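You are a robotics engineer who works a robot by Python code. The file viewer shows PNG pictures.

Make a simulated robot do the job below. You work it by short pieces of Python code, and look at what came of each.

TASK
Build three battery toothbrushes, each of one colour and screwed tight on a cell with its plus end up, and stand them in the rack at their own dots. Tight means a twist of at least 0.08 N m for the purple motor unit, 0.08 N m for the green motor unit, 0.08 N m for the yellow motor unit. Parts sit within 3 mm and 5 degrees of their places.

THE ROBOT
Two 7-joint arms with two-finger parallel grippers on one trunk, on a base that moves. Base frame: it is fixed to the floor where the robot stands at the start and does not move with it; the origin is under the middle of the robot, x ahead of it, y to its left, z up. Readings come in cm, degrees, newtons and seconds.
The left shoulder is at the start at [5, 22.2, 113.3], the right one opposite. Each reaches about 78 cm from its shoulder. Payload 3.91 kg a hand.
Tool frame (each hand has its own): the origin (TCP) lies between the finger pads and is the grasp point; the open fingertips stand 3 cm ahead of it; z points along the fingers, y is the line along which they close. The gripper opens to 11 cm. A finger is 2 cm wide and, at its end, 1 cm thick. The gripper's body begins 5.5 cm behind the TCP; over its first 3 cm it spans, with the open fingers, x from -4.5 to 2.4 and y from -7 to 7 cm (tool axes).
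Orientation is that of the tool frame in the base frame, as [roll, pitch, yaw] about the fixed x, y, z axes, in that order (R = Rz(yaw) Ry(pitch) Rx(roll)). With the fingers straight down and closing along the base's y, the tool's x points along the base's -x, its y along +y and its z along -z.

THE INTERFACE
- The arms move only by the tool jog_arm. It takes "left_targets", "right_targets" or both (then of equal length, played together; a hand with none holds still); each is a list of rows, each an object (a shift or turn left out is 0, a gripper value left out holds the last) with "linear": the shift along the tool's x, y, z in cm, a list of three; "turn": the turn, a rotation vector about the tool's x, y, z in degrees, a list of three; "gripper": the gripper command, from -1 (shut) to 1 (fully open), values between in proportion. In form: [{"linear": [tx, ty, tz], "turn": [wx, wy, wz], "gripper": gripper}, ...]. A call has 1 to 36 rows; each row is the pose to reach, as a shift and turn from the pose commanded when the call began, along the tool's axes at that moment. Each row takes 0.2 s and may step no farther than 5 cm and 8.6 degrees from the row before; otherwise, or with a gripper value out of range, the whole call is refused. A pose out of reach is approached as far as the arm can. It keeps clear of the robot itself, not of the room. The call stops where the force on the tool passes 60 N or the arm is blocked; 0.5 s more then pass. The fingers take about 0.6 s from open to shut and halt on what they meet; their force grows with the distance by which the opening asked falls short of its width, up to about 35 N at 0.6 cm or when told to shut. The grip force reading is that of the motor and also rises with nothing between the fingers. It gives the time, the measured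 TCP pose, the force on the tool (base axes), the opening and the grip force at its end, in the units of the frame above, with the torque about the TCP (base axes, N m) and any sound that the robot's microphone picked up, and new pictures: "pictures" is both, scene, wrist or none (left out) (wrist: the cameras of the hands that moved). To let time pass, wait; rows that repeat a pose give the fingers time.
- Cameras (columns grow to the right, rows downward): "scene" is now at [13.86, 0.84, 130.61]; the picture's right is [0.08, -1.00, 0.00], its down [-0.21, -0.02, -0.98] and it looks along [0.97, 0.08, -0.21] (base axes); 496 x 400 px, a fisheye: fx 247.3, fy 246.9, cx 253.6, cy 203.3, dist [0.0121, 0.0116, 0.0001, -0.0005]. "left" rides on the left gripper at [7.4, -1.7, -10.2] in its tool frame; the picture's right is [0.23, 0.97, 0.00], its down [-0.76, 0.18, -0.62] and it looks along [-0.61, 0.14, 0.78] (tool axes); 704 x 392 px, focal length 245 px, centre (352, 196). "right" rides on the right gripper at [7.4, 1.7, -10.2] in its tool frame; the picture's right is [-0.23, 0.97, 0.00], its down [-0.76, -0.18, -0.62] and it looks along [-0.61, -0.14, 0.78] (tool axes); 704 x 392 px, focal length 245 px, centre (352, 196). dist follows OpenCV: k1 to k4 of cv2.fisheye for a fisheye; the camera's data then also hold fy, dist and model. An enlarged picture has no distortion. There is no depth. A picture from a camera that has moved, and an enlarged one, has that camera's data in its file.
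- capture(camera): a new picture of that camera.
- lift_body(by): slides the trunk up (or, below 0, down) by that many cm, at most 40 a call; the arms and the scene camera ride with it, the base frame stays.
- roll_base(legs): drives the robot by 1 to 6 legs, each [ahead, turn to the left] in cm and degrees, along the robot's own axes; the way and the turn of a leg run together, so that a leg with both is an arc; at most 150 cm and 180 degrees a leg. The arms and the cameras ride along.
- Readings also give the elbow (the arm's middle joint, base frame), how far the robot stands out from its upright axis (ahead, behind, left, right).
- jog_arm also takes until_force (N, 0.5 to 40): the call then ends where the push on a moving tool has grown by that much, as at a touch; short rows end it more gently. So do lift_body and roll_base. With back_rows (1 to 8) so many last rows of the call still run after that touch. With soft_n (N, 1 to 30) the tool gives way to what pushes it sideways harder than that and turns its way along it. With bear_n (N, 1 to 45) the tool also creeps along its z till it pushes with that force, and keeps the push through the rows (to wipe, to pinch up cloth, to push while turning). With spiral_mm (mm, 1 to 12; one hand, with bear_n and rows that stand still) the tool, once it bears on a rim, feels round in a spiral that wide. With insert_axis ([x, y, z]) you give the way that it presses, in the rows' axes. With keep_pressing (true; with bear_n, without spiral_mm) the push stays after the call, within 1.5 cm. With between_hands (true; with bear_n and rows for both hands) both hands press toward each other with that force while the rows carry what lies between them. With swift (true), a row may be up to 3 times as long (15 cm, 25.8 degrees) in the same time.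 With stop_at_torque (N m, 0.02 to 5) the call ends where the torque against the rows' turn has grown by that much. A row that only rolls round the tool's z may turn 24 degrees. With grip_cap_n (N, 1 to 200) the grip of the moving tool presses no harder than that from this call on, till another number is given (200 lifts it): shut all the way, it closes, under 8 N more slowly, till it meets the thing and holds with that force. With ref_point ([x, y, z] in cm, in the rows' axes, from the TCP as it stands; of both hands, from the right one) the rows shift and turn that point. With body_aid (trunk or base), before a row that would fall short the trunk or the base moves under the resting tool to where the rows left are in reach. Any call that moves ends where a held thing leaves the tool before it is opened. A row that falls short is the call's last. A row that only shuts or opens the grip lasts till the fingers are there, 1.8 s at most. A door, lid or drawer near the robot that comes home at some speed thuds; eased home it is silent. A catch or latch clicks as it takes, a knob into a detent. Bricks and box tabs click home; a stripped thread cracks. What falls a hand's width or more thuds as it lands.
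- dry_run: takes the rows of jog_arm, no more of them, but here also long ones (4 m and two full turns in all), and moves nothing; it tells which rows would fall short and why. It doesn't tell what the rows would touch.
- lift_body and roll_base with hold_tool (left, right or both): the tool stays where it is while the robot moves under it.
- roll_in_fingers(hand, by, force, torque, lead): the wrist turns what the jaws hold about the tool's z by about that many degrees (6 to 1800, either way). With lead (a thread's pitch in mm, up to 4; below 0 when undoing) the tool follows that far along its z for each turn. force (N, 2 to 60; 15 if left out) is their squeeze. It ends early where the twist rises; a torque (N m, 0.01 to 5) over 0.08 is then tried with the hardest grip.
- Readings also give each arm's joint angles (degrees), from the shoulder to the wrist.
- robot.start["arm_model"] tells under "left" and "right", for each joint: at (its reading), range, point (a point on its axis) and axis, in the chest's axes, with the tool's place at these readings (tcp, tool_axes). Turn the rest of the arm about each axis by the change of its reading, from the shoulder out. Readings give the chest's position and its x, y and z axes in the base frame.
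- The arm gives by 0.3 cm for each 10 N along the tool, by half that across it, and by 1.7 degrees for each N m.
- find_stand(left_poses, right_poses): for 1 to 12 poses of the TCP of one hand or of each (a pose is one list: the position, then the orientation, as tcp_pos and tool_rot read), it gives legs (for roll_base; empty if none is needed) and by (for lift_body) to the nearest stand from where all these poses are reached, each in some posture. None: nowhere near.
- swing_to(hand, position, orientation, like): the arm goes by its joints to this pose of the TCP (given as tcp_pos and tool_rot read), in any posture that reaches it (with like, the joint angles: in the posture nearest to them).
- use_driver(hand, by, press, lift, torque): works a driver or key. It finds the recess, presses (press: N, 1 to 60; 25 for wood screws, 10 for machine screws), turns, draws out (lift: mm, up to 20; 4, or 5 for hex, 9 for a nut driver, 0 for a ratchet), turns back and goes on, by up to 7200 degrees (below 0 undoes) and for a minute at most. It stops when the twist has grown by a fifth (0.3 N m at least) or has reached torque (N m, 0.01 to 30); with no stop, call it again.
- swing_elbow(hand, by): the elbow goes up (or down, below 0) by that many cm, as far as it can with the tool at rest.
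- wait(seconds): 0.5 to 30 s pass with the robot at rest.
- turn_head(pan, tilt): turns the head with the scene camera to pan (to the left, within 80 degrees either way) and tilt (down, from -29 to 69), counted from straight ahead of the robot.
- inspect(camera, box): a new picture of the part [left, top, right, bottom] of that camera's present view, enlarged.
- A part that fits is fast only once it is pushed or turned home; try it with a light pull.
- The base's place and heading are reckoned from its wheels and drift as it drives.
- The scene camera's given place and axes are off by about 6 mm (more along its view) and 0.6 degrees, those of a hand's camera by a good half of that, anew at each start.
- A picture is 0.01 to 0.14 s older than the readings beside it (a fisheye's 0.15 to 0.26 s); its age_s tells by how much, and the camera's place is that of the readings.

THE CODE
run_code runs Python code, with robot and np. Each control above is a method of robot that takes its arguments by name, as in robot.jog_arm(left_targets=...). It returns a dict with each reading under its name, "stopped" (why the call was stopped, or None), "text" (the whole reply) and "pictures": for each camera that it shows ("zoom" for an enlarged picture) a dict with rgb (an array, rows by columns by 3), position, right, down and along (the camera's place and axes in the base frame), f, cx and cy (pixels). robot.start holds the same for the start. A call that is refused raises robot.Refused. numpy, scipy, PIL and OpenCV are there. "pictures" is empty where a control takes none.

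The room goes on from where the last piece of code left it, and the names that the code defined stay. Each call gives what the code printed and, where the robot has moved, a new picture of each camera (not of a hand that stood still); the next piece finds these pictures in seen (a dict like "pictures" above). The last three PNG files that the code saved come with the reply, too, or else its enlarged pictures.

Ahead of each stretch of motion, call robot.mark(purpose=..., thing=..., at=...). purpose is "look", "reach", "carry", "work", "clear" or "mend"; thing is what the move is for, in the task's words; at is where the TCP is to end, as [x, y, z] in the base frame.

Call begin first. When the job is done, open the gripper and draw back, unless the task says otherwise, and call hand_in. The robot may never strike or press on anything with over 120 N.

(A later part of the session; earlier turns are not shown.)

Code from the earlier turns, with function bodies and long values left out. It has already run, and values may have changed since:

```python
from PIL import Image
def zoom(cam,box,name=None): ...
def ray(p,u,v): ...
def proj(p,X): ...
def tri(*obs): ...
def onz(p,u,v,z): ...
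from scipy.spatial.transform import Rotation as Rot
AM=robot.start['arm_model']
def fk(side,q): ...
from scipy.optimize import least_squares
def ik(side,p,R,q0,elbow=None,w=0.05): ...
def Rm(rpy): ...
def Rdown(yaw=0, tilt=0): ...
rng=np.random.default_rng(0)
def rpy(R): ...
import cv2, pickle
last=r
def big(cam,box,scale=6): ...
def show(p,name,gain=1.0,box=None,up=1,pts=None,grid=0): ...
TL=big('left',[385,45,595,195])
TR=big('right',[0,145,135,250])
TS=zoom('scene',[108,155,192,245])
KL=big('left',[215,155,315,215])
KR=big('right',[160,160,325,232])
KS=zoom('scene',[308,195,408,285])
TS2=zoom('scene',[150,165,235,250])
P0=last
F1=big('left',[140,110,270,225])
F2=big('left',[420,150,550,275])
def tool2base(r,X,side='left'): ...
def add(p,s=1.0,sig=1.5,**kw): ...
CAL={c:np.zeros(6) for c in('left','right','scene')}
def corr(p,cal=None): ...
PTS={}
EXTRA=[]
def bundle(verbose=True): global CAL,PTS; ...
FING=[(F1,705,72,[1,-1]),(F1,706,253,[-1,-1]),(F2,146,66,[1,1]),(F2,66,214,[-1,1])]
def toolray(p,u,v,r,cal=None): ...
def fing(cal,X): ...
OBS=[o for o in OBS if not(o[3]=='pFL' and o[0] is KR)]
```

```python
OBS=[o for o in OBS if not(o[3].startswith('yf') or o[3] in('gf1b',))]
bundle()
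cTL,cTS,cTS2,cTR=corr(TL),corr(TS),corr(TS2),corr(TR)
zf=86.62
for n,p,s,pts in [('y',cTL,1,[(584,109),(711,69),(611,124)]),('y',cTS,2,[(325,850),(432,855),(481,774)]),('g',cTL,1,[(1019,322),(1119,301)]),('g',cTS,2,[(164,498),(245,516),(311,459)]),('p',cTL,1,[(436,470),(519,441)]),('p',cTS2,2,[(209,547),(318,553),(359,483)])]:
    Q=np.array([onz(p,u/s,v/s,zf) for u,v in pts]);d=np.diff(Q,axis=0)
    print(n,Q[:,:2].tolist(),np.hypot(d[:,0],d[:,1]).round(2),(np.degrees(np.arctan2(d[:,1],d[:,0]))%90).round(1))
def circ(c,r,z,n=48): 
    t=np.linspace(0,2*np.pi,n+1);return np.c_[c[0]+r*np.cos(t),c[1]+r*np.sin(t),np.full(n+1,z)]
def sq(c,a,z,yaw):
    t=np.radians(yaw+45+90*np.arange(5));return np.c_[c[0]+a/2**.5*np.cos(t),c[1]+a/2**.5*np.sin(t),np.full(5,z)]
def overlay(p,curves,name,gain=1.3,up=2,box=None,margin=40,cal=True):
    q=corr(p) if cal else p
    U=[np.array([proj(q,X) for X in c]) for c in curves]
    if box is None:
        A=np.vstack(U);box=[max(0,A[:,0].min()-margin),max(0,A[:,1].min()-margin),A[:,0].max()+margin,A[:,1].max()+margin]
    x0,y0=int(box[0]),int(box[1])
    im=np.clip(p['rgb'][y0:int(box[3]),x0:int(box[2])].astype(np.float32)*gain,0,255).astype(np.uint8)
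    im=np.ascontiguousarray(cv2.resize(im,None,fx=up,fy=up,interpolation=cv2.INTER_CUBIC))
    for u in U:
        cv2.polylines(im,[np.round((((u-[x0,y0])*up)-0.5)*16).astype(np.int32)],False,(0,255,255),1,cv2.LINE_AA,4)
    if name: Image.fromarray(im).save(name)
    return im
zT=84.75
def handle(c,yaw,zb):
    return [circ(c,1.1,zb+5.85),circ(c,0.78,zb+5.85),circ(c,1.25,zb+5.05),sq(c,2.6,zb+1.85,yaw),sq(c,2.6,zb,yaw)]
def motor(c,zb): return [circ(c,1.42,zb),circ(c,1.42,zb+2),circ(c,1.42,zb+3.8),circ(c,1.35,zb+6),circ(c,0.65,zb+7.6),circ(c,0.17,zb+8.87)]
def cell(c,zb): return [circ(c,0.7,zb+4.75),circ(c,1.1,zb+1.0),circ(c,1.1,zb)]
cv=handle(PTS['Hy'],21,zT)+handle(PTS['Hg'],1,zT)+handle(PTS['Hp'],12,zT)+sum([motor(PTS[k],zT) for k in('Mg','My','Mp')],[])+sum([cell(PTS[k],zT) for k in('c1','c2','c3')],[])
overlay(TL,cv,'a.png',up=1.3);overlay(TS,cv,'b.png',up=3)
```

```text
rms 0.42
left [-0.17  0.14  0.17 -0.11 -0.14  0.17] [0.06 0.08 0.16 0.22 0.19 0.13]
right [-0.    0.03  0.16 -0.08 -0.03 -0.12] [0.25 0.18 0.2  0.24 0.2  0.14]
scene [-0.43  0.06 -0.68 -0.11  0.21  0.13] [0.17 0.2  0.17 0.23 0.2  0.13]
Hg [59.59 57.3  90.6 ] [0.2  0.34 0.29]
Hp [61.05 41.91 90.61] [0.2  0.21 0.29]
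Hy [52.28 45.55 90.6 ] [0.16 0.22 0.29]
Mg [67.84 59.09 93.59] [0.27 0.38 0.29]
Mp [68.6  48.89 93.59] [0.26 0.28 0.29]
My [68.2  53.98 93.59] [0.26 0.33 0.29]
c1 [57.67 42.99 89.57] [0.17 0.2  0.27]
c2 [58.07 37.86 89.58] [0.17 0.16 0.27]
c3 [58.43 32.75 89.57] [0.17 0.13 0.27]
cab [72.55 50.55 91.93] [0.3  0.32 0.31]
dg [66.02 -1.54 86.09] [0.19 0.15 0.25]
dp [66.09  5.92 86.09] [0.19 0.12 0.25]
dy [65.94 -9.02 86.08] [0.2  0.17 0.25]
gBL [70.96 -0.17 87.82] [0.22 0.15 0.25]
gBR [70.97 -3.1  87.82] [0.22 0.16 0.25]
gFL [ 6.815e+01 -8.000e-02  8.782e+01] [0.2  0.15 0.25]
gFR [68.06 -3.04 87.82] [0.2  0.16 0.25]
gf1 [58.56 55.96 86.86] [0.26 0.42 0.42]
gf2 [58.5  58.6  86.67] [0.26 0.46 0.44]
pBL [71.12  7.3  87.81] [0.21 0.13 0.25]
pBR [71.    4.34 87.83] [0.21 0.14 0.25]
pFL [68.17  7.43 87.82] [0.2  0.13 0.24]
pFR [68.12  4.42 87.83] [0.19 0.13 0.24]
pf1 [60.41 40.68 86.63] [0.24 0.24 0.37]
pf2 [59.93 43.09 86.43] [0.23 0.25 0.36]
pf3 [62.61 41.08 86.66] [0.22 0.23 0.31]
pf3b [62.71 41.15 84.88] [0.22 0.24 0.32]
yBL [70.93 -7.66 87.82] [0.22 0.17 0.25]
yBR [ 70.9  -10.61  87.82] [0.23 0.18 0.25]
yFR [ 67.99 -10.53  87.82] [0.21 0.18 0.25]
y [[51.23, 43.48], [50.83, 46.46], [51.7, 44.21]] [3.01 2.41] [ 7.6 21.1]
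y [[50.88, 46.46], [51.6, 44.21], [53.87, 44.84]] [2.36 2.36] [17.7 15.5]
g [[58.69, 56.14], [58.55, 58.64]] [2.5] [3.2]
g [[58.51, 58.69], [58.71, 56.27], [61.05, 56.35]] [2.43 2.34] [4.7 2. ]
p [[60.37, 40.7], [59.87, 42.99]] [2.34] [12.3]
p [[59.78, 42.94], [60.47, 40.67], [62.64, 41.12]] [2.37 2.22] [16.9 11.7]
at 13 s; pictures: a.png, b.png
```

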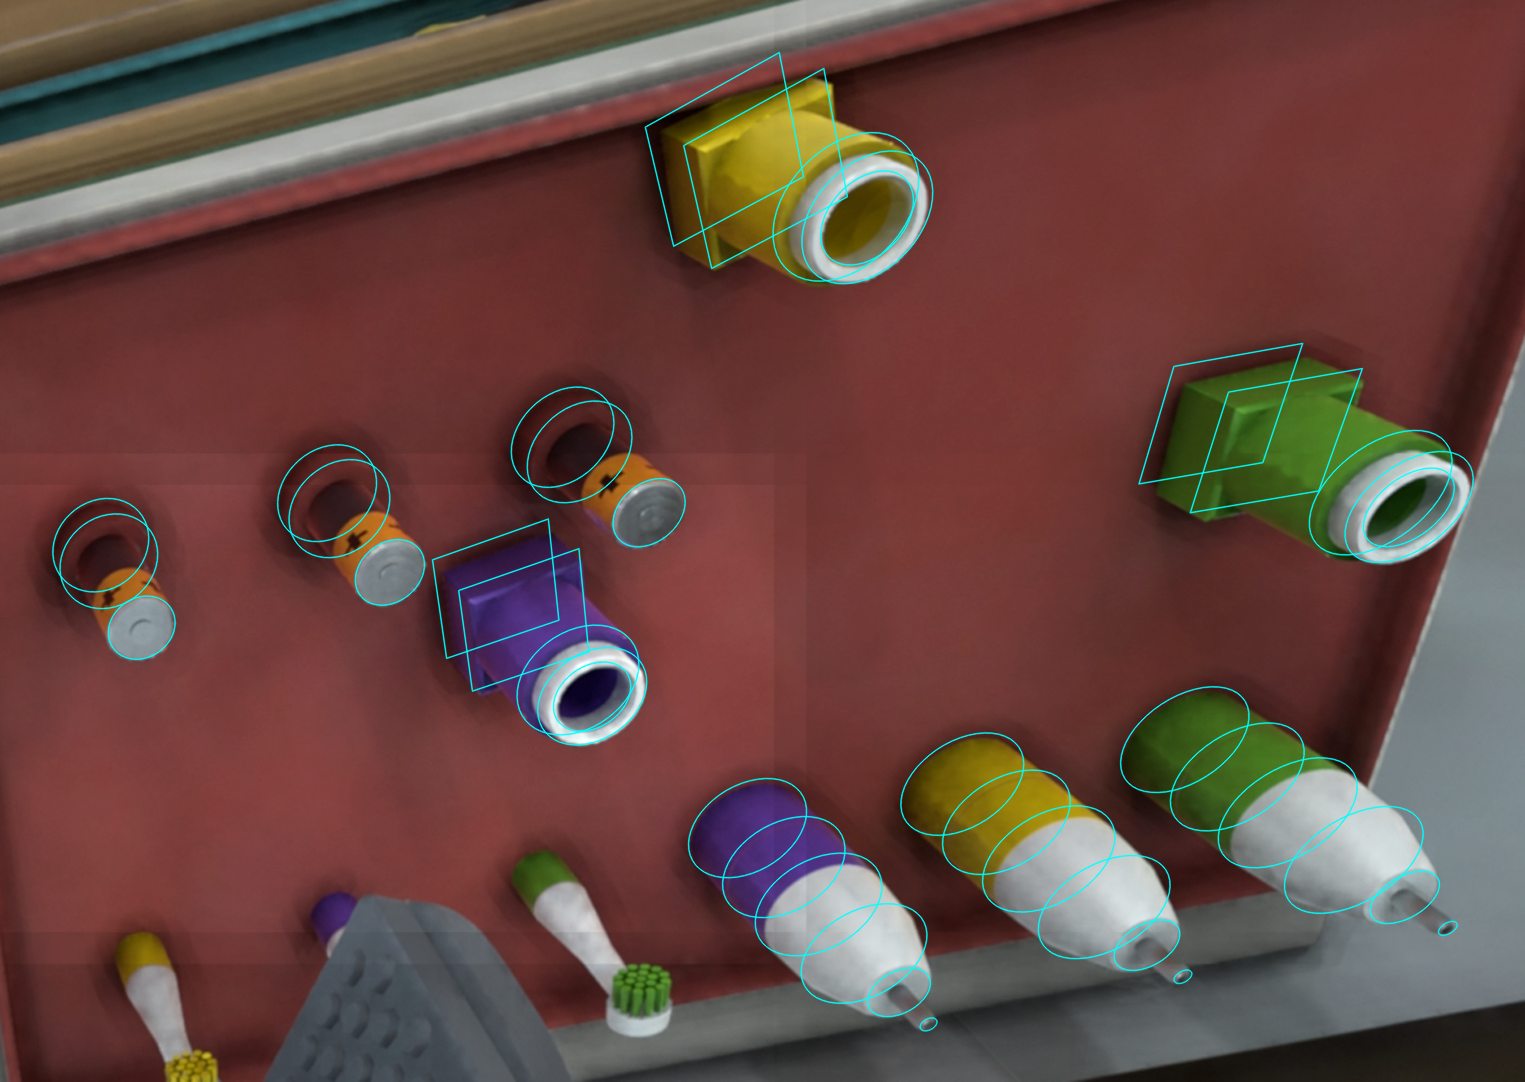

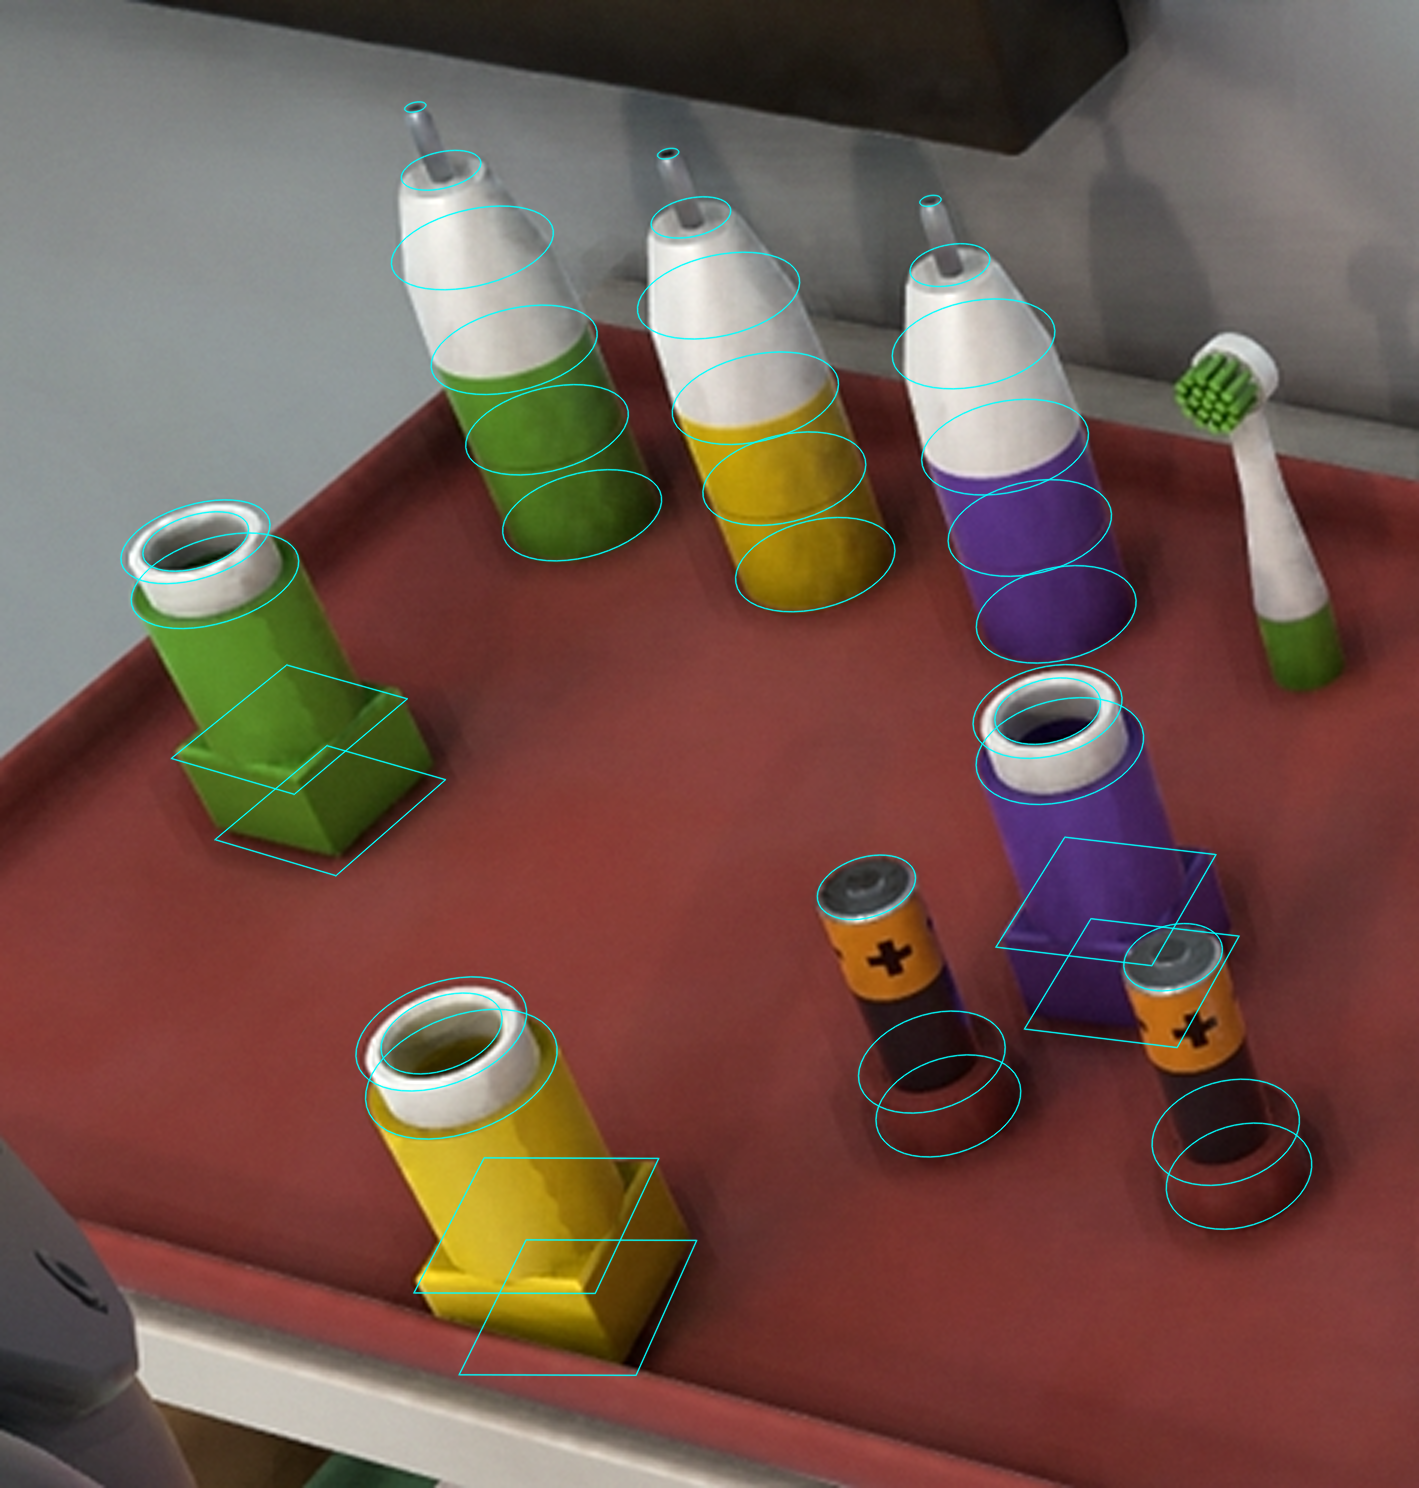

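```python
from scipy.spatial.transform import Slerp
from scipy.interpolate import PchipInterpolator
CMD=[np.array(last['left_tcp_pos'],float),Rm(last['left_tool_rot'])]
GW=11.0
def g_of(w): return float(np.clip(w/5.5-1,-1,1))
def meas(r=None):
    r=r or last;return np.array(r['left_tcp_pos'],float),Rm(r['left_tool_rot'])
def mkrows(poses,ws=None):
    p0,R0=CMD;rows=[]
    for i,(p,R) in enumerate(poses):
        d={'linear':(R0.T@(p-p0)).round(4).tolist(),'turn':np.degrees(Rot.from_matrix(R0.T@R).as_rotvec()).round(3).tolist()}
        if ws is not None and ws[i] is not None: d['gripper']=g_of(ws[i])
        rows.append(d)
    return rows
def smooth_path(way,rad=4.0):
    """polyline with rounded corners"""
    W=[np.array(w,float) for w in way];out=[W[0]]
    for i in range(1,len(W)-1):
        a,b,c=W[i-1],W[i],W[i+1]
        la,lc=np.linalg.norm(b-a),np.linalg.norm(c-b)
        ra=min(rad,la*(0.6 if i==1 else 0.5));rc=min(rad,lc*(0.6 if i==len(W)-2 else 0.5))
        s=b+(a-b)/la*ra;e=b+(c-b)/lc*rc
        for t in np.linspace(0,1,12): out.append((1-t)**2*s+2*t*(1-t)*b+t*t*e)
    out.append(W[-1]);out=np.array(out)
    S=np.r_[0,np.cumsum(np.linalg.norm(np.diff(out,axis=0),axis=1))]
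    return out,S
def plan(way,R1,vmax=4.3,acc=1.1,rot=(0.0,1.0),w=None,wspan=(0.1,0.7),rad=5.0):
    p0,R0=CMD
    P,S=smooth_path([p0]+list(way),rad);L=max(S[-1],1e-6)
    ang=np.degrees(Rot.from_matrix(R0.T@R1).magnitude());rv=Rot.from_matrix(R0.T@R1).as_rotvec()
    for n in range(1,37):
        v=np.minimum(np.minimum((np.arange(n)+0.7)*acc,(n-np.arange(n)-0.4)*acc),vmax)
        if v.sum()<L: continue
        s=np.cumsum(v)/v.sum()
        t=np.clip((s-rot[0])/(rot[1]-rot[0]),0,1)
        if np.max(np.diff(np.r_[0,t]))*ang<7.5: break
    poses=[(np.array([np.interp(si*L,S,P[:,k]) for k in range(3)]),R0@Rot.from_rotvec(rv*ti).as_matrix()) for si,ti in zip(s,t)]
    ws=None
    if w is not None:
        ws=[GW+(w-GW)*float(np.clip((si-wspan[0])/(wspan[1]-wspan[0]),0,1)) for si in s]
    return poses,ws
def brief(r):
    p,R=meas(r)
    print('t',r['clock'],'stop',r['stopped'],'| pos',p,'rot',r['left_tool_rot'],'| d cmd',(p-CMD[0]).round(2),np.degrees(Rot.from_matrix(R@CMD[1].T).as_rotvec()).round(2),'| F',r['left_ft_force'],'M',r['left_moment'],'| w',r['left_gripper_width'],'gf',r['left_grip_force'],'| q',r['left_joint angles'],'el',r['left_elbow'],'chest',r['chest position'])
    known=('clock','left_','right_','trunk travel','robot x','stands out','chest','head pan')
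    for ln in r['text'].split('\n'):
        if not ln.startswith(known): print('   >>',ln)
def run(poses,ws=None,**kw):
    global last,GW
    r=robot.jog_arm(left_targets=mkrows(poses,ws),**kw);last=r
    if r['stopped'] is None and not any(k in kw for k in('bear_n','soft_n')): CMD[0],CMD[1]=poses[-1][0].copy(),poses[-1][1].copy()
    else: CMD[0],CMD[1]=meas(r)
    if ws is not None and ws[-1] is not None: GW=ws[-1]
    brief(r);return r
def dry(poses,ws=None):
    print(robot.dry_run(left_targets=mkrows(poses,ws))['text'])
Hp=PTS['Hp']
poses,ws=plan([[Hp[0],Hp[1],102],[Hp[0],Hp[1],96.0]],Rdown(13),w=4.6)
print(len(poses));dry(poses,ws)
for tgt,R in [([69.46,-9.08,91],Rdown(0)),([69.46,-9.08,106],Rdown(0)),([67.5,59.1,89.5],Rdown(4.5,12))]:
    dry([(np.array([55,25,104.]),Rdown(0)),(np.array(tgt),R)])
```

```text
12
every row is in reach
left hand would fall short: row 2 (row 2: joint 1, 2 at its end (1 is at the shoulder); short by 13.7 cm and 0.0 degrees; another posture of the arm reaches the last pose; with body_aid the robot looks for a place from which the rows are in reach)
left hand would fall short: row 2 (row 2: joint 1, 2 at its end (1 is at the shoulder); short by 11.7 cm and 0.0 degrees; another posture of the arm reaches the last pose; with body_aid the robot looks for a place from which the rows are in reach)
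left hand would fall short: row 2 (row 2: joint 7 at its end (1 is at the shoulder); short by 3.4 cm and 1.0 degrees; another posture of the arm reaches the last pose; with body_aid the robot looks for a place from which the rows are in reach)
at 13 s; pictures: scene
```

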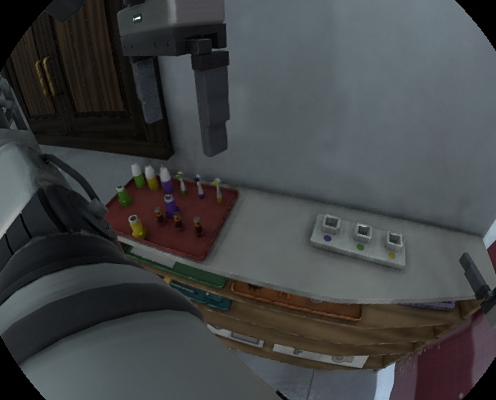

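```python
def chest(r=None):
    r=r or last;return np.array(r['chest position'],float),np.array(r['chest axes'],float).T
def ikb(p,R,q0,el=None,w=0.02,side='left'):
    c,A=chest();s=ik(side,A.T@(np.array(p,float)-c),A.T@R,np.array(q0,float),None if el is None else A.T@(np.array(el,float)-c),w)
    return s[0],s[1],s[2],(A@s[3]+c).round(1)
keys={'Hp':([61.05,41.9,96],Rdown(13)),'Hy':([52.3,45.5,90.3],Rdown(18)),'Mg':([67.5,59.1,89.5],Rdown(4.5,12)),'sy':([69.5,-9.1,91.5],Rdown(0)),'sy_hi':([69.5,-9.1,106],Rdown(0)),'sp':([69.6,5.9,96],Rdown(0))}
for k,(p,R) in keys.items():
    res=[]
    for i in range(30):
        rg=np.array(AM['left']['range']);g=rng.uniform(rg[:,0],rg[:,1])*0.8
        s=ikb(p,R,g)
        if s[1]<0.1 and s[2]<0.5: res.append(s)
    res.sort(key=lambda s:s[0][0])
    print(k)
    for s in res[::max(1,len(res)//7)]: print('  ',s[0],s[3])
```

```text
Hp
   [ -51.1   68.7   65.3  117.4   83.6 -106.7   43.7] [ 36.2  54.3 106.9]
   [ -39.2   66.3   57.6  117.4   80.2 -112.    42.9] [ 36.8  53.5 104.5]
   [ -39.2   66.3   57.6  117.4   80.2 -112.    42.9] [ 36.8  53.5 104.5]
   [  29.2  120.6  -47.5  117.4  -71.5   66.2 -140.5] [ 36.4  52.1 126.1]
   [ 54.1 112.5 -61.1 117.4  99.4 -79.8  43. ] [ 35.5  54.4 119.8]
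   [  71.8   -2.6   73.2  117.4  -80.2 -112.   -74.7] [ 58.   15.2 104.5]
   [ 85.2  -5.4  83.  117.4 -88.7 -98.  -76.1] [ 58.6  13.4 111. ]
   [ 94.8  -6.   90.1 117.4  85.5  88.1 104.2] [ 58.5  13.1 115.8]
Hy
   [ -63.    47.    70.   128.3 -104.1  101.4 -142.4] [ 24.9  53.2 104.1]
   [ -48.9   42.9   65.7  128.3   70.  -112.    34.2] [25.8 51.2 99.2]
   [ -48.9   42.9   65.7  128.3 -110.   112.  -145.8] [25.8 51.2 99.2]
   [ 10.6 137.3 -65.6 128.4 118.2 -30.2  28.6] [ 36.9  46.5 133.7]
   [  42.6  129.6  -76.9  128.3  -81.3   52.9 -140.1] [ 30.1  52.3 126.5]
   [  58.3  127.9  -83.9  128.3  -86.6   63.1 -138.9] [ 27.9  53.7 122.3]
   [127.9  15.3 113.4 128.3  74.9  43.   91.4] [ 56.1  25.8 130. ]
   [154.5  27.5 118.2 128.3  33.8  19.2 123.4] [ 48.3  35.1 136. ]
Mg
   [-63.   68.3  66.   83.   80.2 -78.2   0.4] [ 35.   54.7 108.4]
   [-25.2  58.3  54.7  83.   58.3 -96.8  -6.6] [36.8 51.6 99.9]
   [ -14.9   54.2   54.3   83.  -130.5  102.7  169. ] [38.3 49.9 97.4]
   [   3.3   46.1   56.8   83.    29.9 -112.   -22.7] [42.1 45.6 94. ]
   [   3.3   46.1   56.8   83.    29.9 -112.   -22.7] [42.1 45.6 94. ]
   [ 21.1 113.1 -62.7  83.1 123.2 -44.8  -7.3] [ 39.6  52.6 123. ]
   [ 57.7 108.7 -81.2  83.  103.3 -57.7  -0.3] [ 36.6  54.5 117.7]
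   [ 89.3  28.1  99.5  83.  101.6  79.8  93.8] [ 60.9  30.4 112.7]
   [159.4  53.6 125.7  83.   -1.2  32.4 137.8] [ 47.3  45.9 128.2]
sy
   [  63.1    2.2  -44.5   65.    43.4 -112.    64.4] [ 56.5  14.8 101.1]
   [  63.1    2.2  -44.5   65.    43.4 -112.    64.4] [ 56.5  14.8 101.1]
   [  63.1    2.2  -44.5   65.    43.4 -112.    64.4] [ 56.5  14.8 101.1]
   [  67.7    6.1  -54.5   65.1   54.4 -107.3   68.7] [ 57.9  16.2 103.1]
   [ 76.7  10.6 -72.   65.1  71.4 -98.1  73.5] [ 59.5  17.8 107.1]
   [ 85.2  12.1 -87.3  65.1  85.  -89.6  75.3] [ 60.3  18.3 110.9]
   [ 88.5  12.1 -93.2  65.1  90.1 -86.2  75.5] [ 60.3  18.2 112.4]
sy_hi
   [  90.9    7.3  -65.    59.8   77.6 -112.    72.8] [ 59.6  16.  114.6]
   [  90.9    7.3  -65.    59.8   77.6 -112.    72.8] [ 59.6  16.  114.6]
   [  90.9    7.3  -65.    59.8   77.6 -112.    72.8] [ 59.6  16.  114.6]
   [  90.9    7.3  -65.    59.8   77.6 -112.    72.8] [ 59.6  16.  114.6]
   [  96.3    9.1  -75.7   59.7  -92.3  106.3 -106.5] [ 59.8  16.8 117. ]
   [103.3  10.  -89.4  59.8  99.9 -99.1  73.1] [ 59.4  17.4 120.1]
   [ 110.1    9.3 -102.5   59.7  -68.4   92.4 -108.8] [ 58.4  17.5 123.1]
   [ 112.4    8.7 -107.1   59.7  -64.3   90.2 -109.8] [ 58.   17.3 124.1]
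   [ 121.3    4.3 -125.8   59.7  -46.3   81.8 -115.7] [ 55.8  16.1 127.8]
sp
   [  67.8   35.   -54.9   93.8   72.1 -112.    72.1] [ 59.6  31.  104.8]
   [  67.8   35.   -54.9   93.8   72.1 -112.    72.1] [ 59.6  31.  104.8]
   [  67.8   35.   -54.9   93.8 -107.9  112.  -107.9] [ 59.6  31.  104.8]
   [  67.8   35.   -54.9   93.8 -107.9  112.  -107.9] [ 59.6  31.  104.8]
   [  75.4   38.4  -66.2   93.8   79.2 -105.    74. ] [ 60.1  32.2 107.9]
   [  80.2   39.8  -73.1   93.8  -96.9  101.  -105.3] [ 60.2  32.7 109.8]
   [ 88.7  41.1 -85.1  93.8  89.3 -94.2  75.1] [ 60.3  33.2 112.9]
   [ 102.8   40.2 -104.6   93.8  -80.7   83.2 -105.7] [ 59.9  32.9 118.1]
   [ 103.9   39.9 -106.2   93.8  -79.8   82.3 -105.9] [ 59.9  32.9 118.5]
   [ 128.    25.4 -144.    93.8  -52.3   58.8 -116.8] [ 56.8  27.7 128.9]
at 13 s; pictures: none, as the robot has not moved
```

```python
Hy=PTS['Hy'];ql=np.array(last['left_joint angles'])
c,A=chest()
for el in ([26,54,114],[28,53,122],[25,53,106]):
    s=ikb([Hy[0],Hy[1],97],Rdown(17.5),[85,128,-93,128,90,-80,40],el);print(s)
    for t in np.linspace(0,1,9):
        P,R,pt=fk('left',ql+(s[0]-ql)*t);P=A@P+c;R=A@R
        print('   tip',(P+3*R[:,2]).round(0),'cam',(P+R@[7.4,-1.7,-10.2]).round(0),'wrist',(A@pt[5]+c).round(0),'el',(A@pt[3]+c).round(0))
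```

```text
(array([ 88.4, 128.9, -83.2, 128.6,  94.2, -93.7,  39.9]), np.float64(0.0), np.float64(0.0), array([ 25. ,  54.6, 114. ]))
   tip [ 48.  24. 115.] cam [ 40.  25. 129.] wrist [ 48.  24. 137.] el [ 37.  50. 130.]
   tip [ 47.  15. 117.] cam [ 42.  20. 131.] wrist [ 49.  27. 136.] el [ 35.  51. 129.]
   tip [ 51.  10. 124.] cam [ 47.  19. 136.] wrist [ 51.  30. 135.] el [ 33.  51. 128.]
   tip [ 59.  12. 132.] cam [ 55.  24. 140.] wrist [ 52.  33. 133.] el [ 31.  52. 126.]
   tip [ 68.  21. 134.] cam [ 62.  35. 137.] wrist [ 52.  36. 131.] el [ 29.  53. 125.]
   tip [ 74.  34. 129.] cam [ 63.  45. 127.] wrist [ 52.  40. 128.] el [ 28.  54. 122.]
   tip [ 73.  45. 116.] cam [ 58.  48. 116.] wrist [ 52.  42. 124.] el [ 27.  54. 120.]
   tip [ 65.  48. 103.] cam [ 51.  46. 109.] wrist [ 52.  44. 120.] el [ 26.  55. 117.]
   tip [52. 46. 94.] cam [ 46.  42. 107.] wrist [ 52.  46. 116.] el [ 25.  55. 114.]
(array([ 63.2, 132.5, -72.7, 128.6, 102.2, -76.7,  37.4]), np.float64(0.0), np.float64(0.0), array([ 25.2,  53.3, 122.2]))
   tip [ 48.  24. 115.] cam [ 40.  25. 129.] wrist [ 48.  24. 137.] el [ 37.  50. 130.]
   tip [ 46.  16. 117.] cam [ 42.  20. 130.] wrist [ 50.  26. 136.] el [ 36.  50. 130.]
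   tip [ 49.  10. 122.] cam [ 47.  18. 135.] wrist [ 52.  28. 134.] el [ 34.  51. 129.]
   tip [ 57.  10. 128.] cam [ 57.  22. 137.] wrist [ 53.  31. 132.] el [ 33.  51. 129.]
   tip [ 67.  17. 129.] cam [ 64.  31. 134.] wrist [ 54.  34. 129.] el [ 31.  52. 128.]
   tip [ 74.  28. 124.] cam [ 66.  41. 125.] wrist [ 54.  37. 127.] el [ 30.  52. 127.]
   tip [ 74.  40. 114.] cam [ 60.  46. 115.] wrist [ 54.  40. 123.] el [ 28.  53. 125.]
   tip [ 66.  46. 102.] cam [ 52.  45. 109.] wrist [ 53.  43. 120.] el [ 27.  53. 124.]
   tip [52. 46. 94.] cam [ 46.  42. 107.] wrist [ 52.  46. 116.] el [ 25.  53. 122.]
(array([ 112.6,  128.6,  -94.3,  128.6,   87.3, -109.2,   40.1]), np.float64(0.0), np.float64(0.0), array([ 26.4,  54.1, 106.6]))
   tip [ 48.  24. 115.] cam [ 40.  25. 129.] wrist [ 48.  24. 137.] el [ 37.  50. 130.]
   tip [ 48.  15. 118.] cam [ 41.  20. 131.] wrist [ 49.  27. 137.] el [ 34.  51. 129.]
   tip [ 52.  11. 127.] cam [ 46.  20. 138.] wrist [ 49.  31. 136.] el [ 32.  52. 127.]
   tip [ 59.  15. 135.] cam [ 53.  27. 142.] wrist [ 50.  35. 134.] el [ 30.  53. 124.]
   tip [ 67.  27. 138.] cam [ 59.  40. 139.] wrist [ 50.  39. 132.] el [ 28.  54. 122.]
   tip [ 72.  41. 132.] cam [ 59.  49. 128.] wrist [ 50.  42. 128.] el [ 26.  55. 118.]
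   tip [ 71.  50. 117.] cam [ 56.  51. 116.] wrist [ 51.  44. 125.] el [ 26.  55. 114.]
   tip [ 63.  50. 103.] cam [ 50.  47. 109.] wrist [ 51.  46. 120.] el [ 26.  55. 110.]
   tip [52. 46. 94.] cam [ 46.  42. 107.] wrist [ 52.  46. 116.] el [ 26.  54. 107.]
at 13 s; pictures: none, as the robot has not moved
```

```python
for tg,yw in (([49,34,106],8),([48,36,106],10)):
  for el in ([24,54,114],[28,53,124],[25,53,106]):
    s=ikb(tg,Rdown(yw),[85,128,-93,128,90,-80,40],el,w=0.01);print(tg,s)
    out=[]
    for t in np.linspace(0,1,13):
        P,R,pt=fk('left',ql+(s[0]-ql)*t);P=A@P+c;R=A@R
        E=np.array([P+R@np.array(v) for v in ([0,7,3],[0,-7,3],[-4.5,7,-5.5],[-4.5,-7,-5.5],[10,-2,-11])])
        out.append((P.round(0).tolist(),E[:,0].max().round(0),E[:,1].max().round(0)))
    print('   ',[(o[0],float(o[1]),float(o[2])) for o in out[2::2]])
```

```text
[49, 34, 106] (array([  76.3,  117.3,  -47. ,  141. ,  119. , -103.7,   60.2]), np.float64(0.48), np.float64(0.5), array([ 31. ,  55. , 117.6]))
    [([45.0, 13.0, 122.0], 53.0, 23.0), ([49.0, 10.0, 132.0], 57.0, 20.0), ([60.0, 15.0, 136.0], 65.0, 30.0), ([67.0, 25.0, 128.0], 71.0, 37.0), ([63.0, 31.0, 114.0], 67.0, 37.0), ([49.0, 34.0, 106.0], 55.0, 42.0)]
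[49, 34, 106] (array([ 60.1, 126.7, -38.3, 141. , 122.1, -92.5,  53.5]), np.float64(0.48), np.float64(0.5), array([ 28.1,  53.5, 123. ]))
    [([45.0, 14.0, 121.0], 53.0, 23.0), ([49.0, 9.0, 130.0], 57.0, 17.0), ([59.0, 13.0, 134.0], 65.0, 27.0), ([67.0, 22.0, 127.0], 71.0, 36.0), ([63.0, 31.0, 114.0], 68.0, 36.0), ([49.0, 34.0, 106.0], 55.0, 42.0)]
[49, 34, 106] (array([  94. ,  111.8,  -59.5,  141. ,  117.5, -112. ,   64.8]), np.float64(0.48), np.float64(0.5), array([ 33.5,  55.3, 113.7]))
    [([46.0, 14.0, 123.0], 53.0, 23.0), ([50.0, 11.0, 134.0], 57.0, 22.0), ([60.0, 18.0, 138.0], 66.0, 33.0), ([67.0, 27.0, 129.0], 71.0, 38.0), ([62.0, 32.0, 114.0], 67.0, 38.0), ([49.0, 34.0, 106.0], 55.0, 42.0)]
[48, 36, 106] (array([  82.4,  122. ,  -52. ,  141. ,  118.3, -106. ,   56.9]), np.float64(0.41), np.float64(0.4), array([ 28.3,  55.1, 116.4]))
    [([45.0, 14.0, 122.0], 53.0, 23.0), ([50.0, 10.0, 132.0], 57.0, 20.0), ([60.0, 17.0, 137.0], 66.0, 32.0), ([66.0, 28.0, 129.0], 71.0, 39.0), ([62.0, 34.0, 114.0], 66.0, 40.0), ([48.0, 36.0, 106.0], 54.0, 44.0)]
[48, 36, 106] (array([ 66.3, 130.7, -44.1, 141. , 121.2, -94.5,  50.2]), np.float64(0.41), np.float64(0.4), array([ 25.5,  53.4, 122. ]))
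    [([45.0, 14.0, 121.0], 53.0, 23.0), ([49.0, 9.0, 130.0], 57.0, 18.0), ([60.0, 14.0, 134.0], 66.0, 28.0), ([67.0, 25.0, 128.0], 71.0, 38.0), ([62.0, 34.0, 114.0], 67.0, 40.0), ([48.0, 36.0, 106.0], 54.0, 44.0)]
[48, 36, 106] (array([  93.3,  118.3,  -58.8,  141. ,  117.3, -112. ,   60.2]), np.float64(0.41), np.float64(0.4), array([ 30.1,  55.3, 113.6]))
    [([46.0, 14.0, 123.0], 53.0, 23.0), ([50.0, 11.0, 134.0], 57.0, 21.0), ([60.0, 19.0, 138.0], 66.0, 34.0), ([66.0, 29.0, 129.0], 70.0, 40.0), ([62.0, 34.0, 114.0], 66.0, 41.0), ([48.0, 36.0, 106.0], 54.0, 44.0)]
at 13 s; pictures: none, as the robot has not moved
```

```python
tg=[50.5,36,106];s=ikb(tg,Rdown(10),[80,120,-60,135,110,-95,50],[29,54,118],w=0.01);print(s)
robot.mark(purpose='reach',thing='yellow handle',at=tg)
try:
    r=robot.swing_to(hand='left',position=tg,orientation=rpy(Rdown(10)).tolist(),like=s[0].tolist());last=r
    CMD[0],CMD[1]=np.array(tg,float),Rdown(10);brief(r)
except robot.Refused as e: print('refused',e)
```

```text
(array([  74.1,  120.3,  -48.7,  138.1,  116.2, -101.7,   56. ]), np.float64(0.0), np.float64(0.0), array([ 29.8,  54.9, 118.3]))
t 17.7 stop None | pos [ 50.6   36.05 105.96] rot [-179.8, 0.0, -170.2] | d cmd [ 0.1   0.05 -0.04] [-0.2  -0.03 -0.2 ] | F [0.2, 0.0, 0.1] M [-0.01, -0.02, -0.01] | w 11.0 gf 0.0 | q [71.5, 121.6, -47.2, 138.3, 116.7, -99.9, 55.1] el [29.56, 55.09, 118.78] chest [18.34, 6.94, 113.32]
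at 18 s; pictures: scene, left
```

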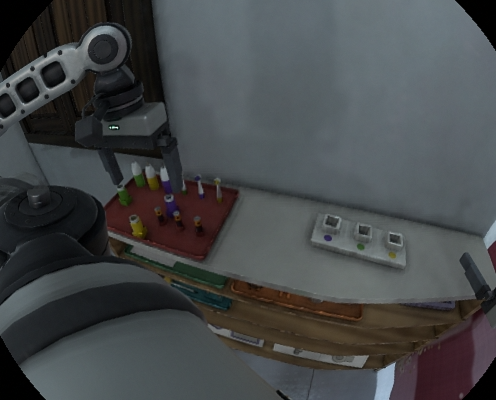

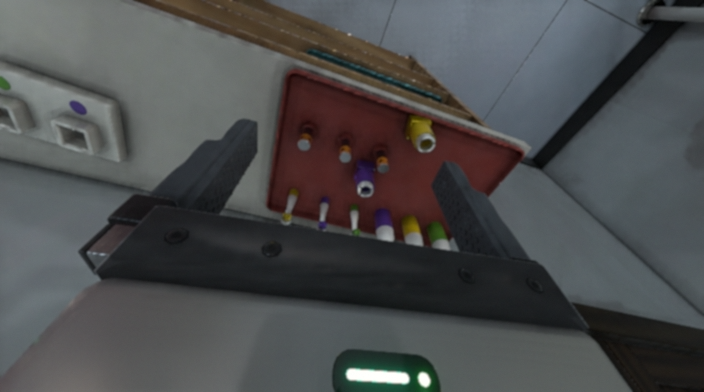

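```python
A1=big('left',[275,105,445,230]);show(A1,'a.png',1.3)
A2=big('left',[0,65,115,165]);show(A2,'b.png',1.3,up=1.5)
print({k:proj(corr(A1),PTS[k]).round(0) for k in('Hy','Hp','c1','c2','c3')},{k:(1.5*proj(corr(A2),PTS[k])).round(0) for k in('dp','dg','pFL','pFR','pBR','pBL')})
for tgt,R in [([69.46,-9.08,91],Rdown(0)),([69.46,-9.08,106],Rdown(0)),([67.5,59.1,89.5],Rdown(4.5,12))]:
    dry([(np.array([52.3,45.5,91.]),Rdown(17)),(np.array([55,40,102.]),Rdown(10)),(np.array(tgt),R)])
```

```text
{'Hy': array([901., 229.]), 'Hp': array([534., 509.]), 'c1': array([645., 379.]), 'c2': array([413., 312.]), 'c3': array([167., 238.])} {'dp': array([686., 374.]), 'dg': array([-18., 139.]), 'pFL': array([746., 603.]), 'pFR': array([475., 517.]), 'pBR': array([533., 698.]), 'pBL': array([787., 778.])}
every row is in reach
every row is in reach
every row is in reach
at 18 s; pictures: scene, a.png, b.png
```

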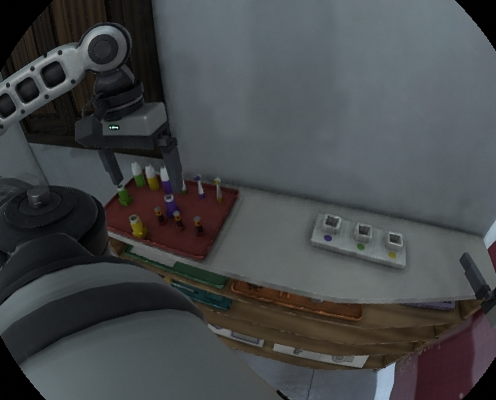

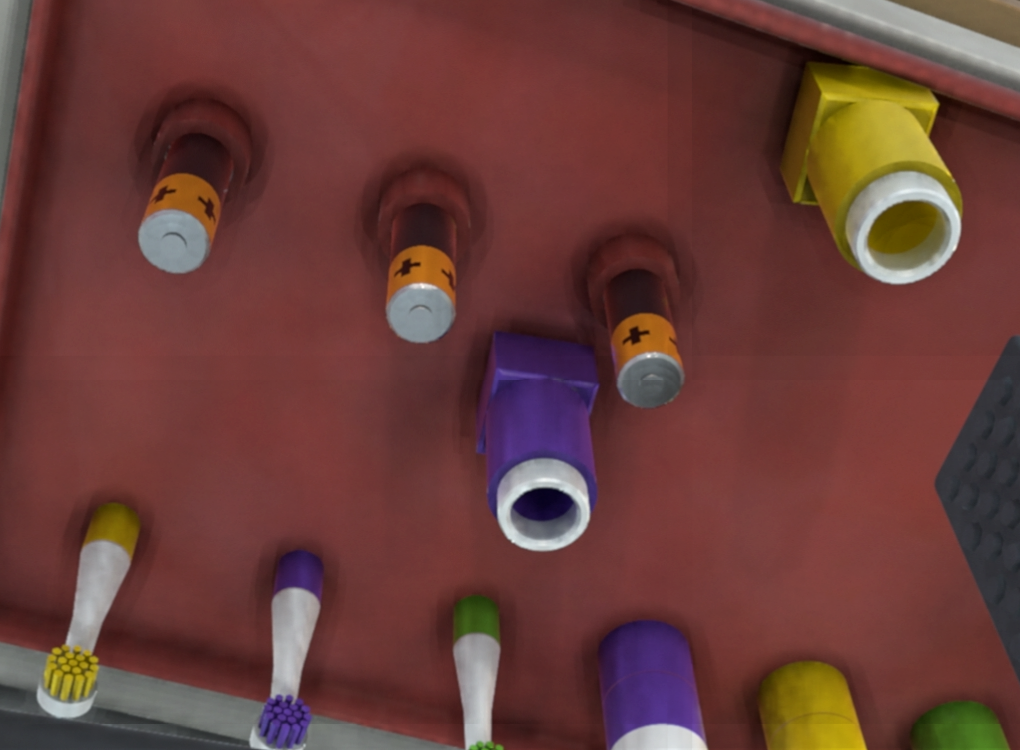

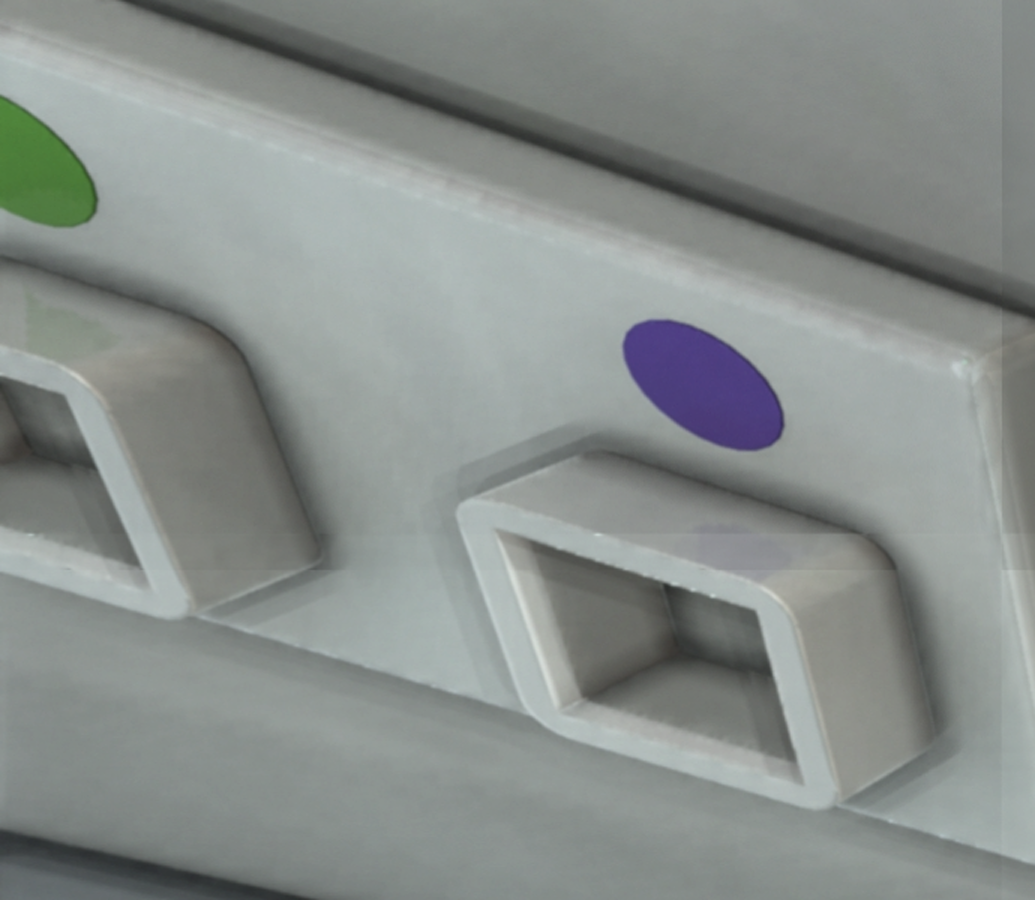

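```python
add(A1,1,1.2,Hy=(907,236),Hp=(544,514),c1=(651,384),c2=(421,317),c3=(173,245))
add(A2,1.5,3,dp=(704,385),pFL=(758,610),pFR=(495,528),pBR=(557,711),pBL=(803,787),gFL=(67,394),gBL=(153,592))
NUI={}
def pkey(p): return (p['cam'],)+tuple(np.round(p['position'],2))
def corr(p,cal=None,nui=None):
    c=(cal or CAL)[p['cam']]+(NUI if nui is None else nui).get(pkey(p),0)
    A=np.array([p['right'],p['down'],p['along']],float).T
    U,_,V=np.linalg.svd(A);A=U@V
    q=dict(p);q['position']=np.array(p['position'])+A@c[:3]
    B=A@Rot.from_rotvec(np.radians(c[3:])).as_matrix()
    q['right'],q['down'],q['along']=B.T
    return q
def toolray(p,u,v,r,cal=None):
    o,d=ray(corr(p,cal,{}),u,v);R=Rm(r['left_tool_rot']);return R.T@(o-np.array(r['left_tcp_pos'])),R.T@d
def bundle(verbose=True,show_ids=None):
    global CAL,PTS,NUI
    ids=sorted({o[3] for o in OBS if sum(1 for k in OBS if k[3]==o[3] and pkey(k[0])!=pkey(o[0]))>0})
    ob=[o for o in OBS if o[3] in ids]
    pics=list({id(o[0]):o[0] for o in ob}.values())
    pk=sorted({pkey(p) for p in pics if p['cam']=='left'})
    X0=[PTS[i] if i in PTS else tri(*[(corr(o[0]),o[1],o[2]) for o in ob if o[3]==i])[0] for i in ids]
    cams=['left','right','scene']
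    sg={'left':[.25]*3+[.3]*3,'right':[.25]*3+[.3]*3,'scene':[.45,.45,.8,.5,.5,.5]}
    n=18+3*len(ids)
    def un(x): return {c:x[6*i:6*i+6] for i,c in enumerate(cams)},{k:x[18+3*i:21+3*i] for i,k in enumerate(ids)},{k:x[n+6*i:n+6*i+6] for i,k in enumerate(pk)}
    def f(x):
        cal,X,nui=un(x);cp={id(p):corr(p,cal,nui) for p in pics}
        e=[(proj(cp[id(p)],X[k])-[u,v])/s for p,u,v,k,s in ob]
        e+=[cal[c]/sg[c] for c in cams]
        e+=[nui[k]/np.array([.025]*3+[.06]*3) for k in pk]
        for g in EXTRA: e.append(np.atleast_1d(g(cal,X)))
        return np.concatenate(e)
    s=least_squares(f,np.concatenate([CAL[c] for c in cams]+X0+[NUI.get(k,np.zeros(6)) for k in pk]),loss='soft_l1',f_scale=2)
    CAL,PTS,NUI=un(s.x)
    C=np.linalg.inv(s.jac.T@s.jac);sd=np.sqrt(np.diag(C))
    if verbose:
        print('rms',np.sqrt(np.mean(s.fun**2)).round(2))
        for i,c in enumerate(cams): print(c,CAL[c].round(2),sd[6*i:6*i+6].round(2))
        for i,k in enumerate(ids):
            if show_ids is None or k in show_ids: print(k,PTS[k].round(2),sd[18+3*i:21+3*i].round(2))
        print('nui',[np.abs(v[:3]).max().round(2) for v in NUI.values()],[np.abs(v[3:]).max().round(2) for v in NUI.values()])
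        for j,o in enumerate(ob):
            if np.hypot(*s.fun[2*j:2*j+2])>2.5: print('outlier',o[0]['cam'],o[3],(s.fun[2*j:2*j+2]*o[4]).round(1))
np.set_printoptions(suppress=True)
MAIN=['Hy','Hg','Hp','c1','c2','c3','Mp','My','Mg','dp','dg','dy','cab']
bundle(show_ids=MAIN)
Hy=PTS['Hy']
tg=[Hy[0],Hy[1],Hy[2]+4.5]
robot.mark(purpose='reach',thing='yellow handle',at=[Hy[0],Hy[1],Hy[2]-0.3])
poses,ws=plan([[Hy[0],Hy[1],100],tg],Rdown(17.5),w=4.4,wspan=(0,0.7))
r=run(poses,ws)
```

```text
rms 0.45
left [-0.21  0.14  0.06 -0.1  -0.02  0.24] [0.04 0.07 0.14 0.16 0.12 0.11]
right [ 0.04  0.06  0.17 -0.09  0.02 -0.08] [0.2  0.16 0.2  0.23 0.19 0.13]
scene [-0.39  0.11 -0.75 -0.04  0.09  0.15] [0.17 0.19 0.16 0.21 0.17 0.11]
Hg [59.73 57.75 90.41] [0.16 0.21 0.24]
Hp [61.19 42.21 90.41] [0.16 0.12 0.24]
Hy [52.36 45.86 90.41] [0.12 0.13 0.24]
Mg [68.04 59.54 93.47] [0.21 0.24 0.25]
Mp [68.78 49.21 93.47] [0.2  0.18 0.24]
My [68.4  54.36 93.47] [0.21 0.21 0.25]
c1 [57.74 43.23 89.46] [0.13 0.11 0.22]
c2 [58.14 38.07 89.46] [0.13 0.08 0.22]
c3 [58.51 32.9  89.46] [0.13 0.06 0.22]
cab [72.76 50.9  91.79] [0.24 0.22 0.27]
dg [66.09 -1.51 85.96] [0.17 0.11 0.21]
dp [66.17  5.97 85.96] [0.15 0.09 0.2 ]
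dy [66.01 -9.01 85.96] [0.17 0.13 0.21]
nui [np.float64(0.01), np.float64(0.01)] [np.float64(0.04), np.float64(0.03)]
t 19.7 stop None | pos [52.36 45.99 94.92] rot [-179.9, 0.0, -162.7] | d cmd [0.   0.13 0.01] [-0.1  -0.03 -0.2 ] | F [0.2, 0.4, -0.4] M [0.03, 0.02, -0.01] | w 4.4 gf 0.0 | q [71.6, 130.5, -80.4, 128.4, 96.6, -79.0, 38.2] el [24.94, 54.1, 119.24] chest [18.32, 6.98, 113.17]
   >> left joints allow a turn about the tool's z of: [210.0, -130.0]
at 20 s; pictures: scene, left
```

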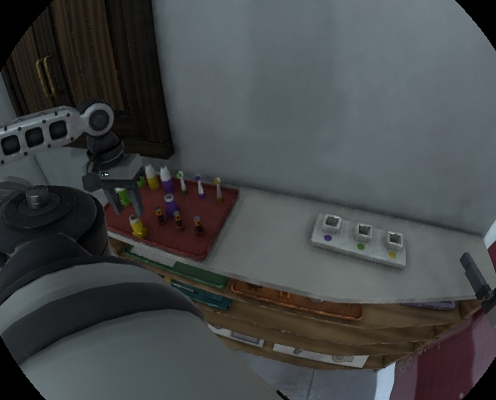

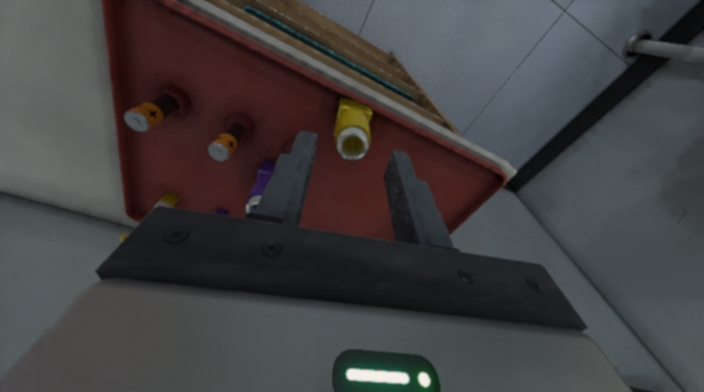

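```python
from scipy.ndimage import map_coordinates, gaussian_filter
def prep(p):
    if '_g' not in p: p['_g']=np.stack([gaussian_filter(p['rgb'][...,i].astype(np.float32),1.0) for i in range(3)],-1)
    return p['_g']
def projN(q,X):
    d=np.asarray(X,float)-q['position'];z=d@q['along']
    return np.c_[q['cx']+q['f']*(d@q['right'])/z,q['cy']+q['f']*(d@q['down'])/z]
def edges(p,q,X,Tn,rng_px,minstr=2.0):
    U=projN(q,X);U2=projN(q,X+0.01*Tn);t=U2-U;t/=np.linalg.norm(t,axis=1)[:,None];n=np.c_[t[:,1],-t[:,0]]
    s=np.arange(-rng_px,rng_px+0.01,0.25);G=prep(p)
    prof=0
    for k in(-1.5,0,1.5):
        S=U[:,None,:]+n[:,None,:]*s[None,:,None]+k*t[:,None,:]
        prof=prof+np.stack([map_coordinates(G[...,i],[S[...,1]-0.5,S[...,0]-0.5],order=1,mode='nearest') for i in range(3)],-1)/3
    g=np.linalg.norm(np.gradient(prof,0.25,axis=1),axis=2)
    g2=g*np.exp(-0.5*(s/(rng_px*1.0))**2)
    j=g2.argmax(1);st=g[np.arange(len(j)),j]
    ok=(st>minstr)&(j>1)&(j<len(s)-2)&(U[:,0]>2)&(U[:,1]>2)&(U[:,0]<G.shape[1]-2)&(U[:,1]<G.shape[0]-2)
    return U+n*s[j][:,None],n,ok
def arc(c,r,z,a0=0,a1=360,n=40):
    t=np.radians(np.linspace(a0,a1,n,endpoint=False)+(a1-a0)/n/2)
    return np.c_[c[0]+r*np.cos(t),c[1]+r*np.sin(t),np.full(n,z)],np.c_[-np.sin(t),np.cos(t),np.zeros(n)]
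def seg(a,b,n=14,trim=0.12):
    a=np.array(a,float);b=np.array(b,float);t=np.linspace(trim,1-trim,n)[:,None]
    return a+(b-a)*t,np.tile((b-a)/np.linalg.norm(b-a),(n,1))
def fit(pics,model,x0,rngs=(10,6,4,3),name=None,up=2,gain=1.3,prior=None,margin=30):
    """model(x,p) gives a list of (points,tangents) seen in picture p"""
    if isinstance(pics,dict): pics=[pics]
    x=np.array(x0,float);qs=[corr(p) for p in pics]
    def cat(x,p):
        m=model(x,p);return np.vstack([a for a,_ in m]),np.vstack([b for _,b in m])
    for rg in rngs:
        E=[edges(p,q,*cat(x,q),rg) for p,q in zip(pics,qs)]
        def f(y):
            e=[(((projN(q,cat(y,q)[0])-e[0])*e[1]).sum(1))[e[2]] for q,e in zip(qs,E)]
            if prior is not None: e.append((y-x0)/np.array(prior))
            return np.concatenate(e)
        s=least_squares(f,x,loss='cauchy',f_scale=1.0);x=s.x
    if name:
        ims=[]
        for p,q,e in zip(pics,qs,E):
            U=projN(q,cat(x,q)[0]);box=[max(0,U[:,0].min()-margin),max(0,U[:,1].min()-margin),U[:,0].max()+margin,U[:,1].max()+margin]
            x0_,y0_=int(box[0]),int(box[1])
            im=np.clip(p['rgb'][y0_:int(box[3]),x0_:int(box[2])].astype(np.float32)*gain,0,255).astype(np.uint8)
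            im=np.ascontiguousarray(cv2.resize(im,None,fx=up,fy=up,interpolation=cv2.INTER_CUBIC))
            for u in U: cv2.circle(im,tuple(np.round(((u-[x0_,y0_])*up-0.5)*16).astype(int).tolist()),20,(255,0,255),-1,cv2.LINE_AA,4)
            ims.append(im)
        save_row(ims,name)
    return x,round(float(np.median(np.abs(s.fun))),2),round(float(np.mean(np.abs(s.fun)<1.5)),2)
def save_row(ims,name):
    H=max(i.shape[0] for i in ims)
    Image.fromarray(np.hstack([np.pad(i,((0,H-i.shape[0]),(0,4),(0,0))) for i in ims])).save(name)
def azi(q,c): return np.degrees(np.arctan2(c[1]-q['position'][1],c[0]-q['position'][0]))
def rim_model(z):
    def m(x,q):
        a=azi(q,x)
        return [arc(x,x[2],z,a-85,a+85,30),arc(x,x[3],z,a+100,a+260,30)]
    return m
def around(cam,X,half=(45,45),r=None):
    """enlarged picture of a hand camera round a base-frame point"""
    p=robot.capture(camera=cam)['pictures'][cam];u,v=proj(p,X)
    l=int(np.clip(u-half[0],0,704-2*half[0]));t=int(np.clip(v-half[1],0,392-2*half[1]))
    return big(cam,[l,t,l+2*half[0],t+2*half[1]])
B1=big('left',[295,88,415,180])
B2=big('left',[115,95,255,170])
print(fit(B1,rim_model(Hy[2]),[Hy[0],Hy[1],1.05,0.78],name='a.png',margin=200,up=1.6))
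show(B2,'b.png',1.3)
print({k:proj(corr(B2),PTS[k]).round(0) for k in('c2','c3')})
```

```text
(array([52.60247514, 45.97333951,  0.99272264,  0.9314414 ]), 0.26, 1.0)
{'c2': array([614., 334.]), 'c3': array([113., 146.])}
at 20 s; pictures: a.png, b.png
```

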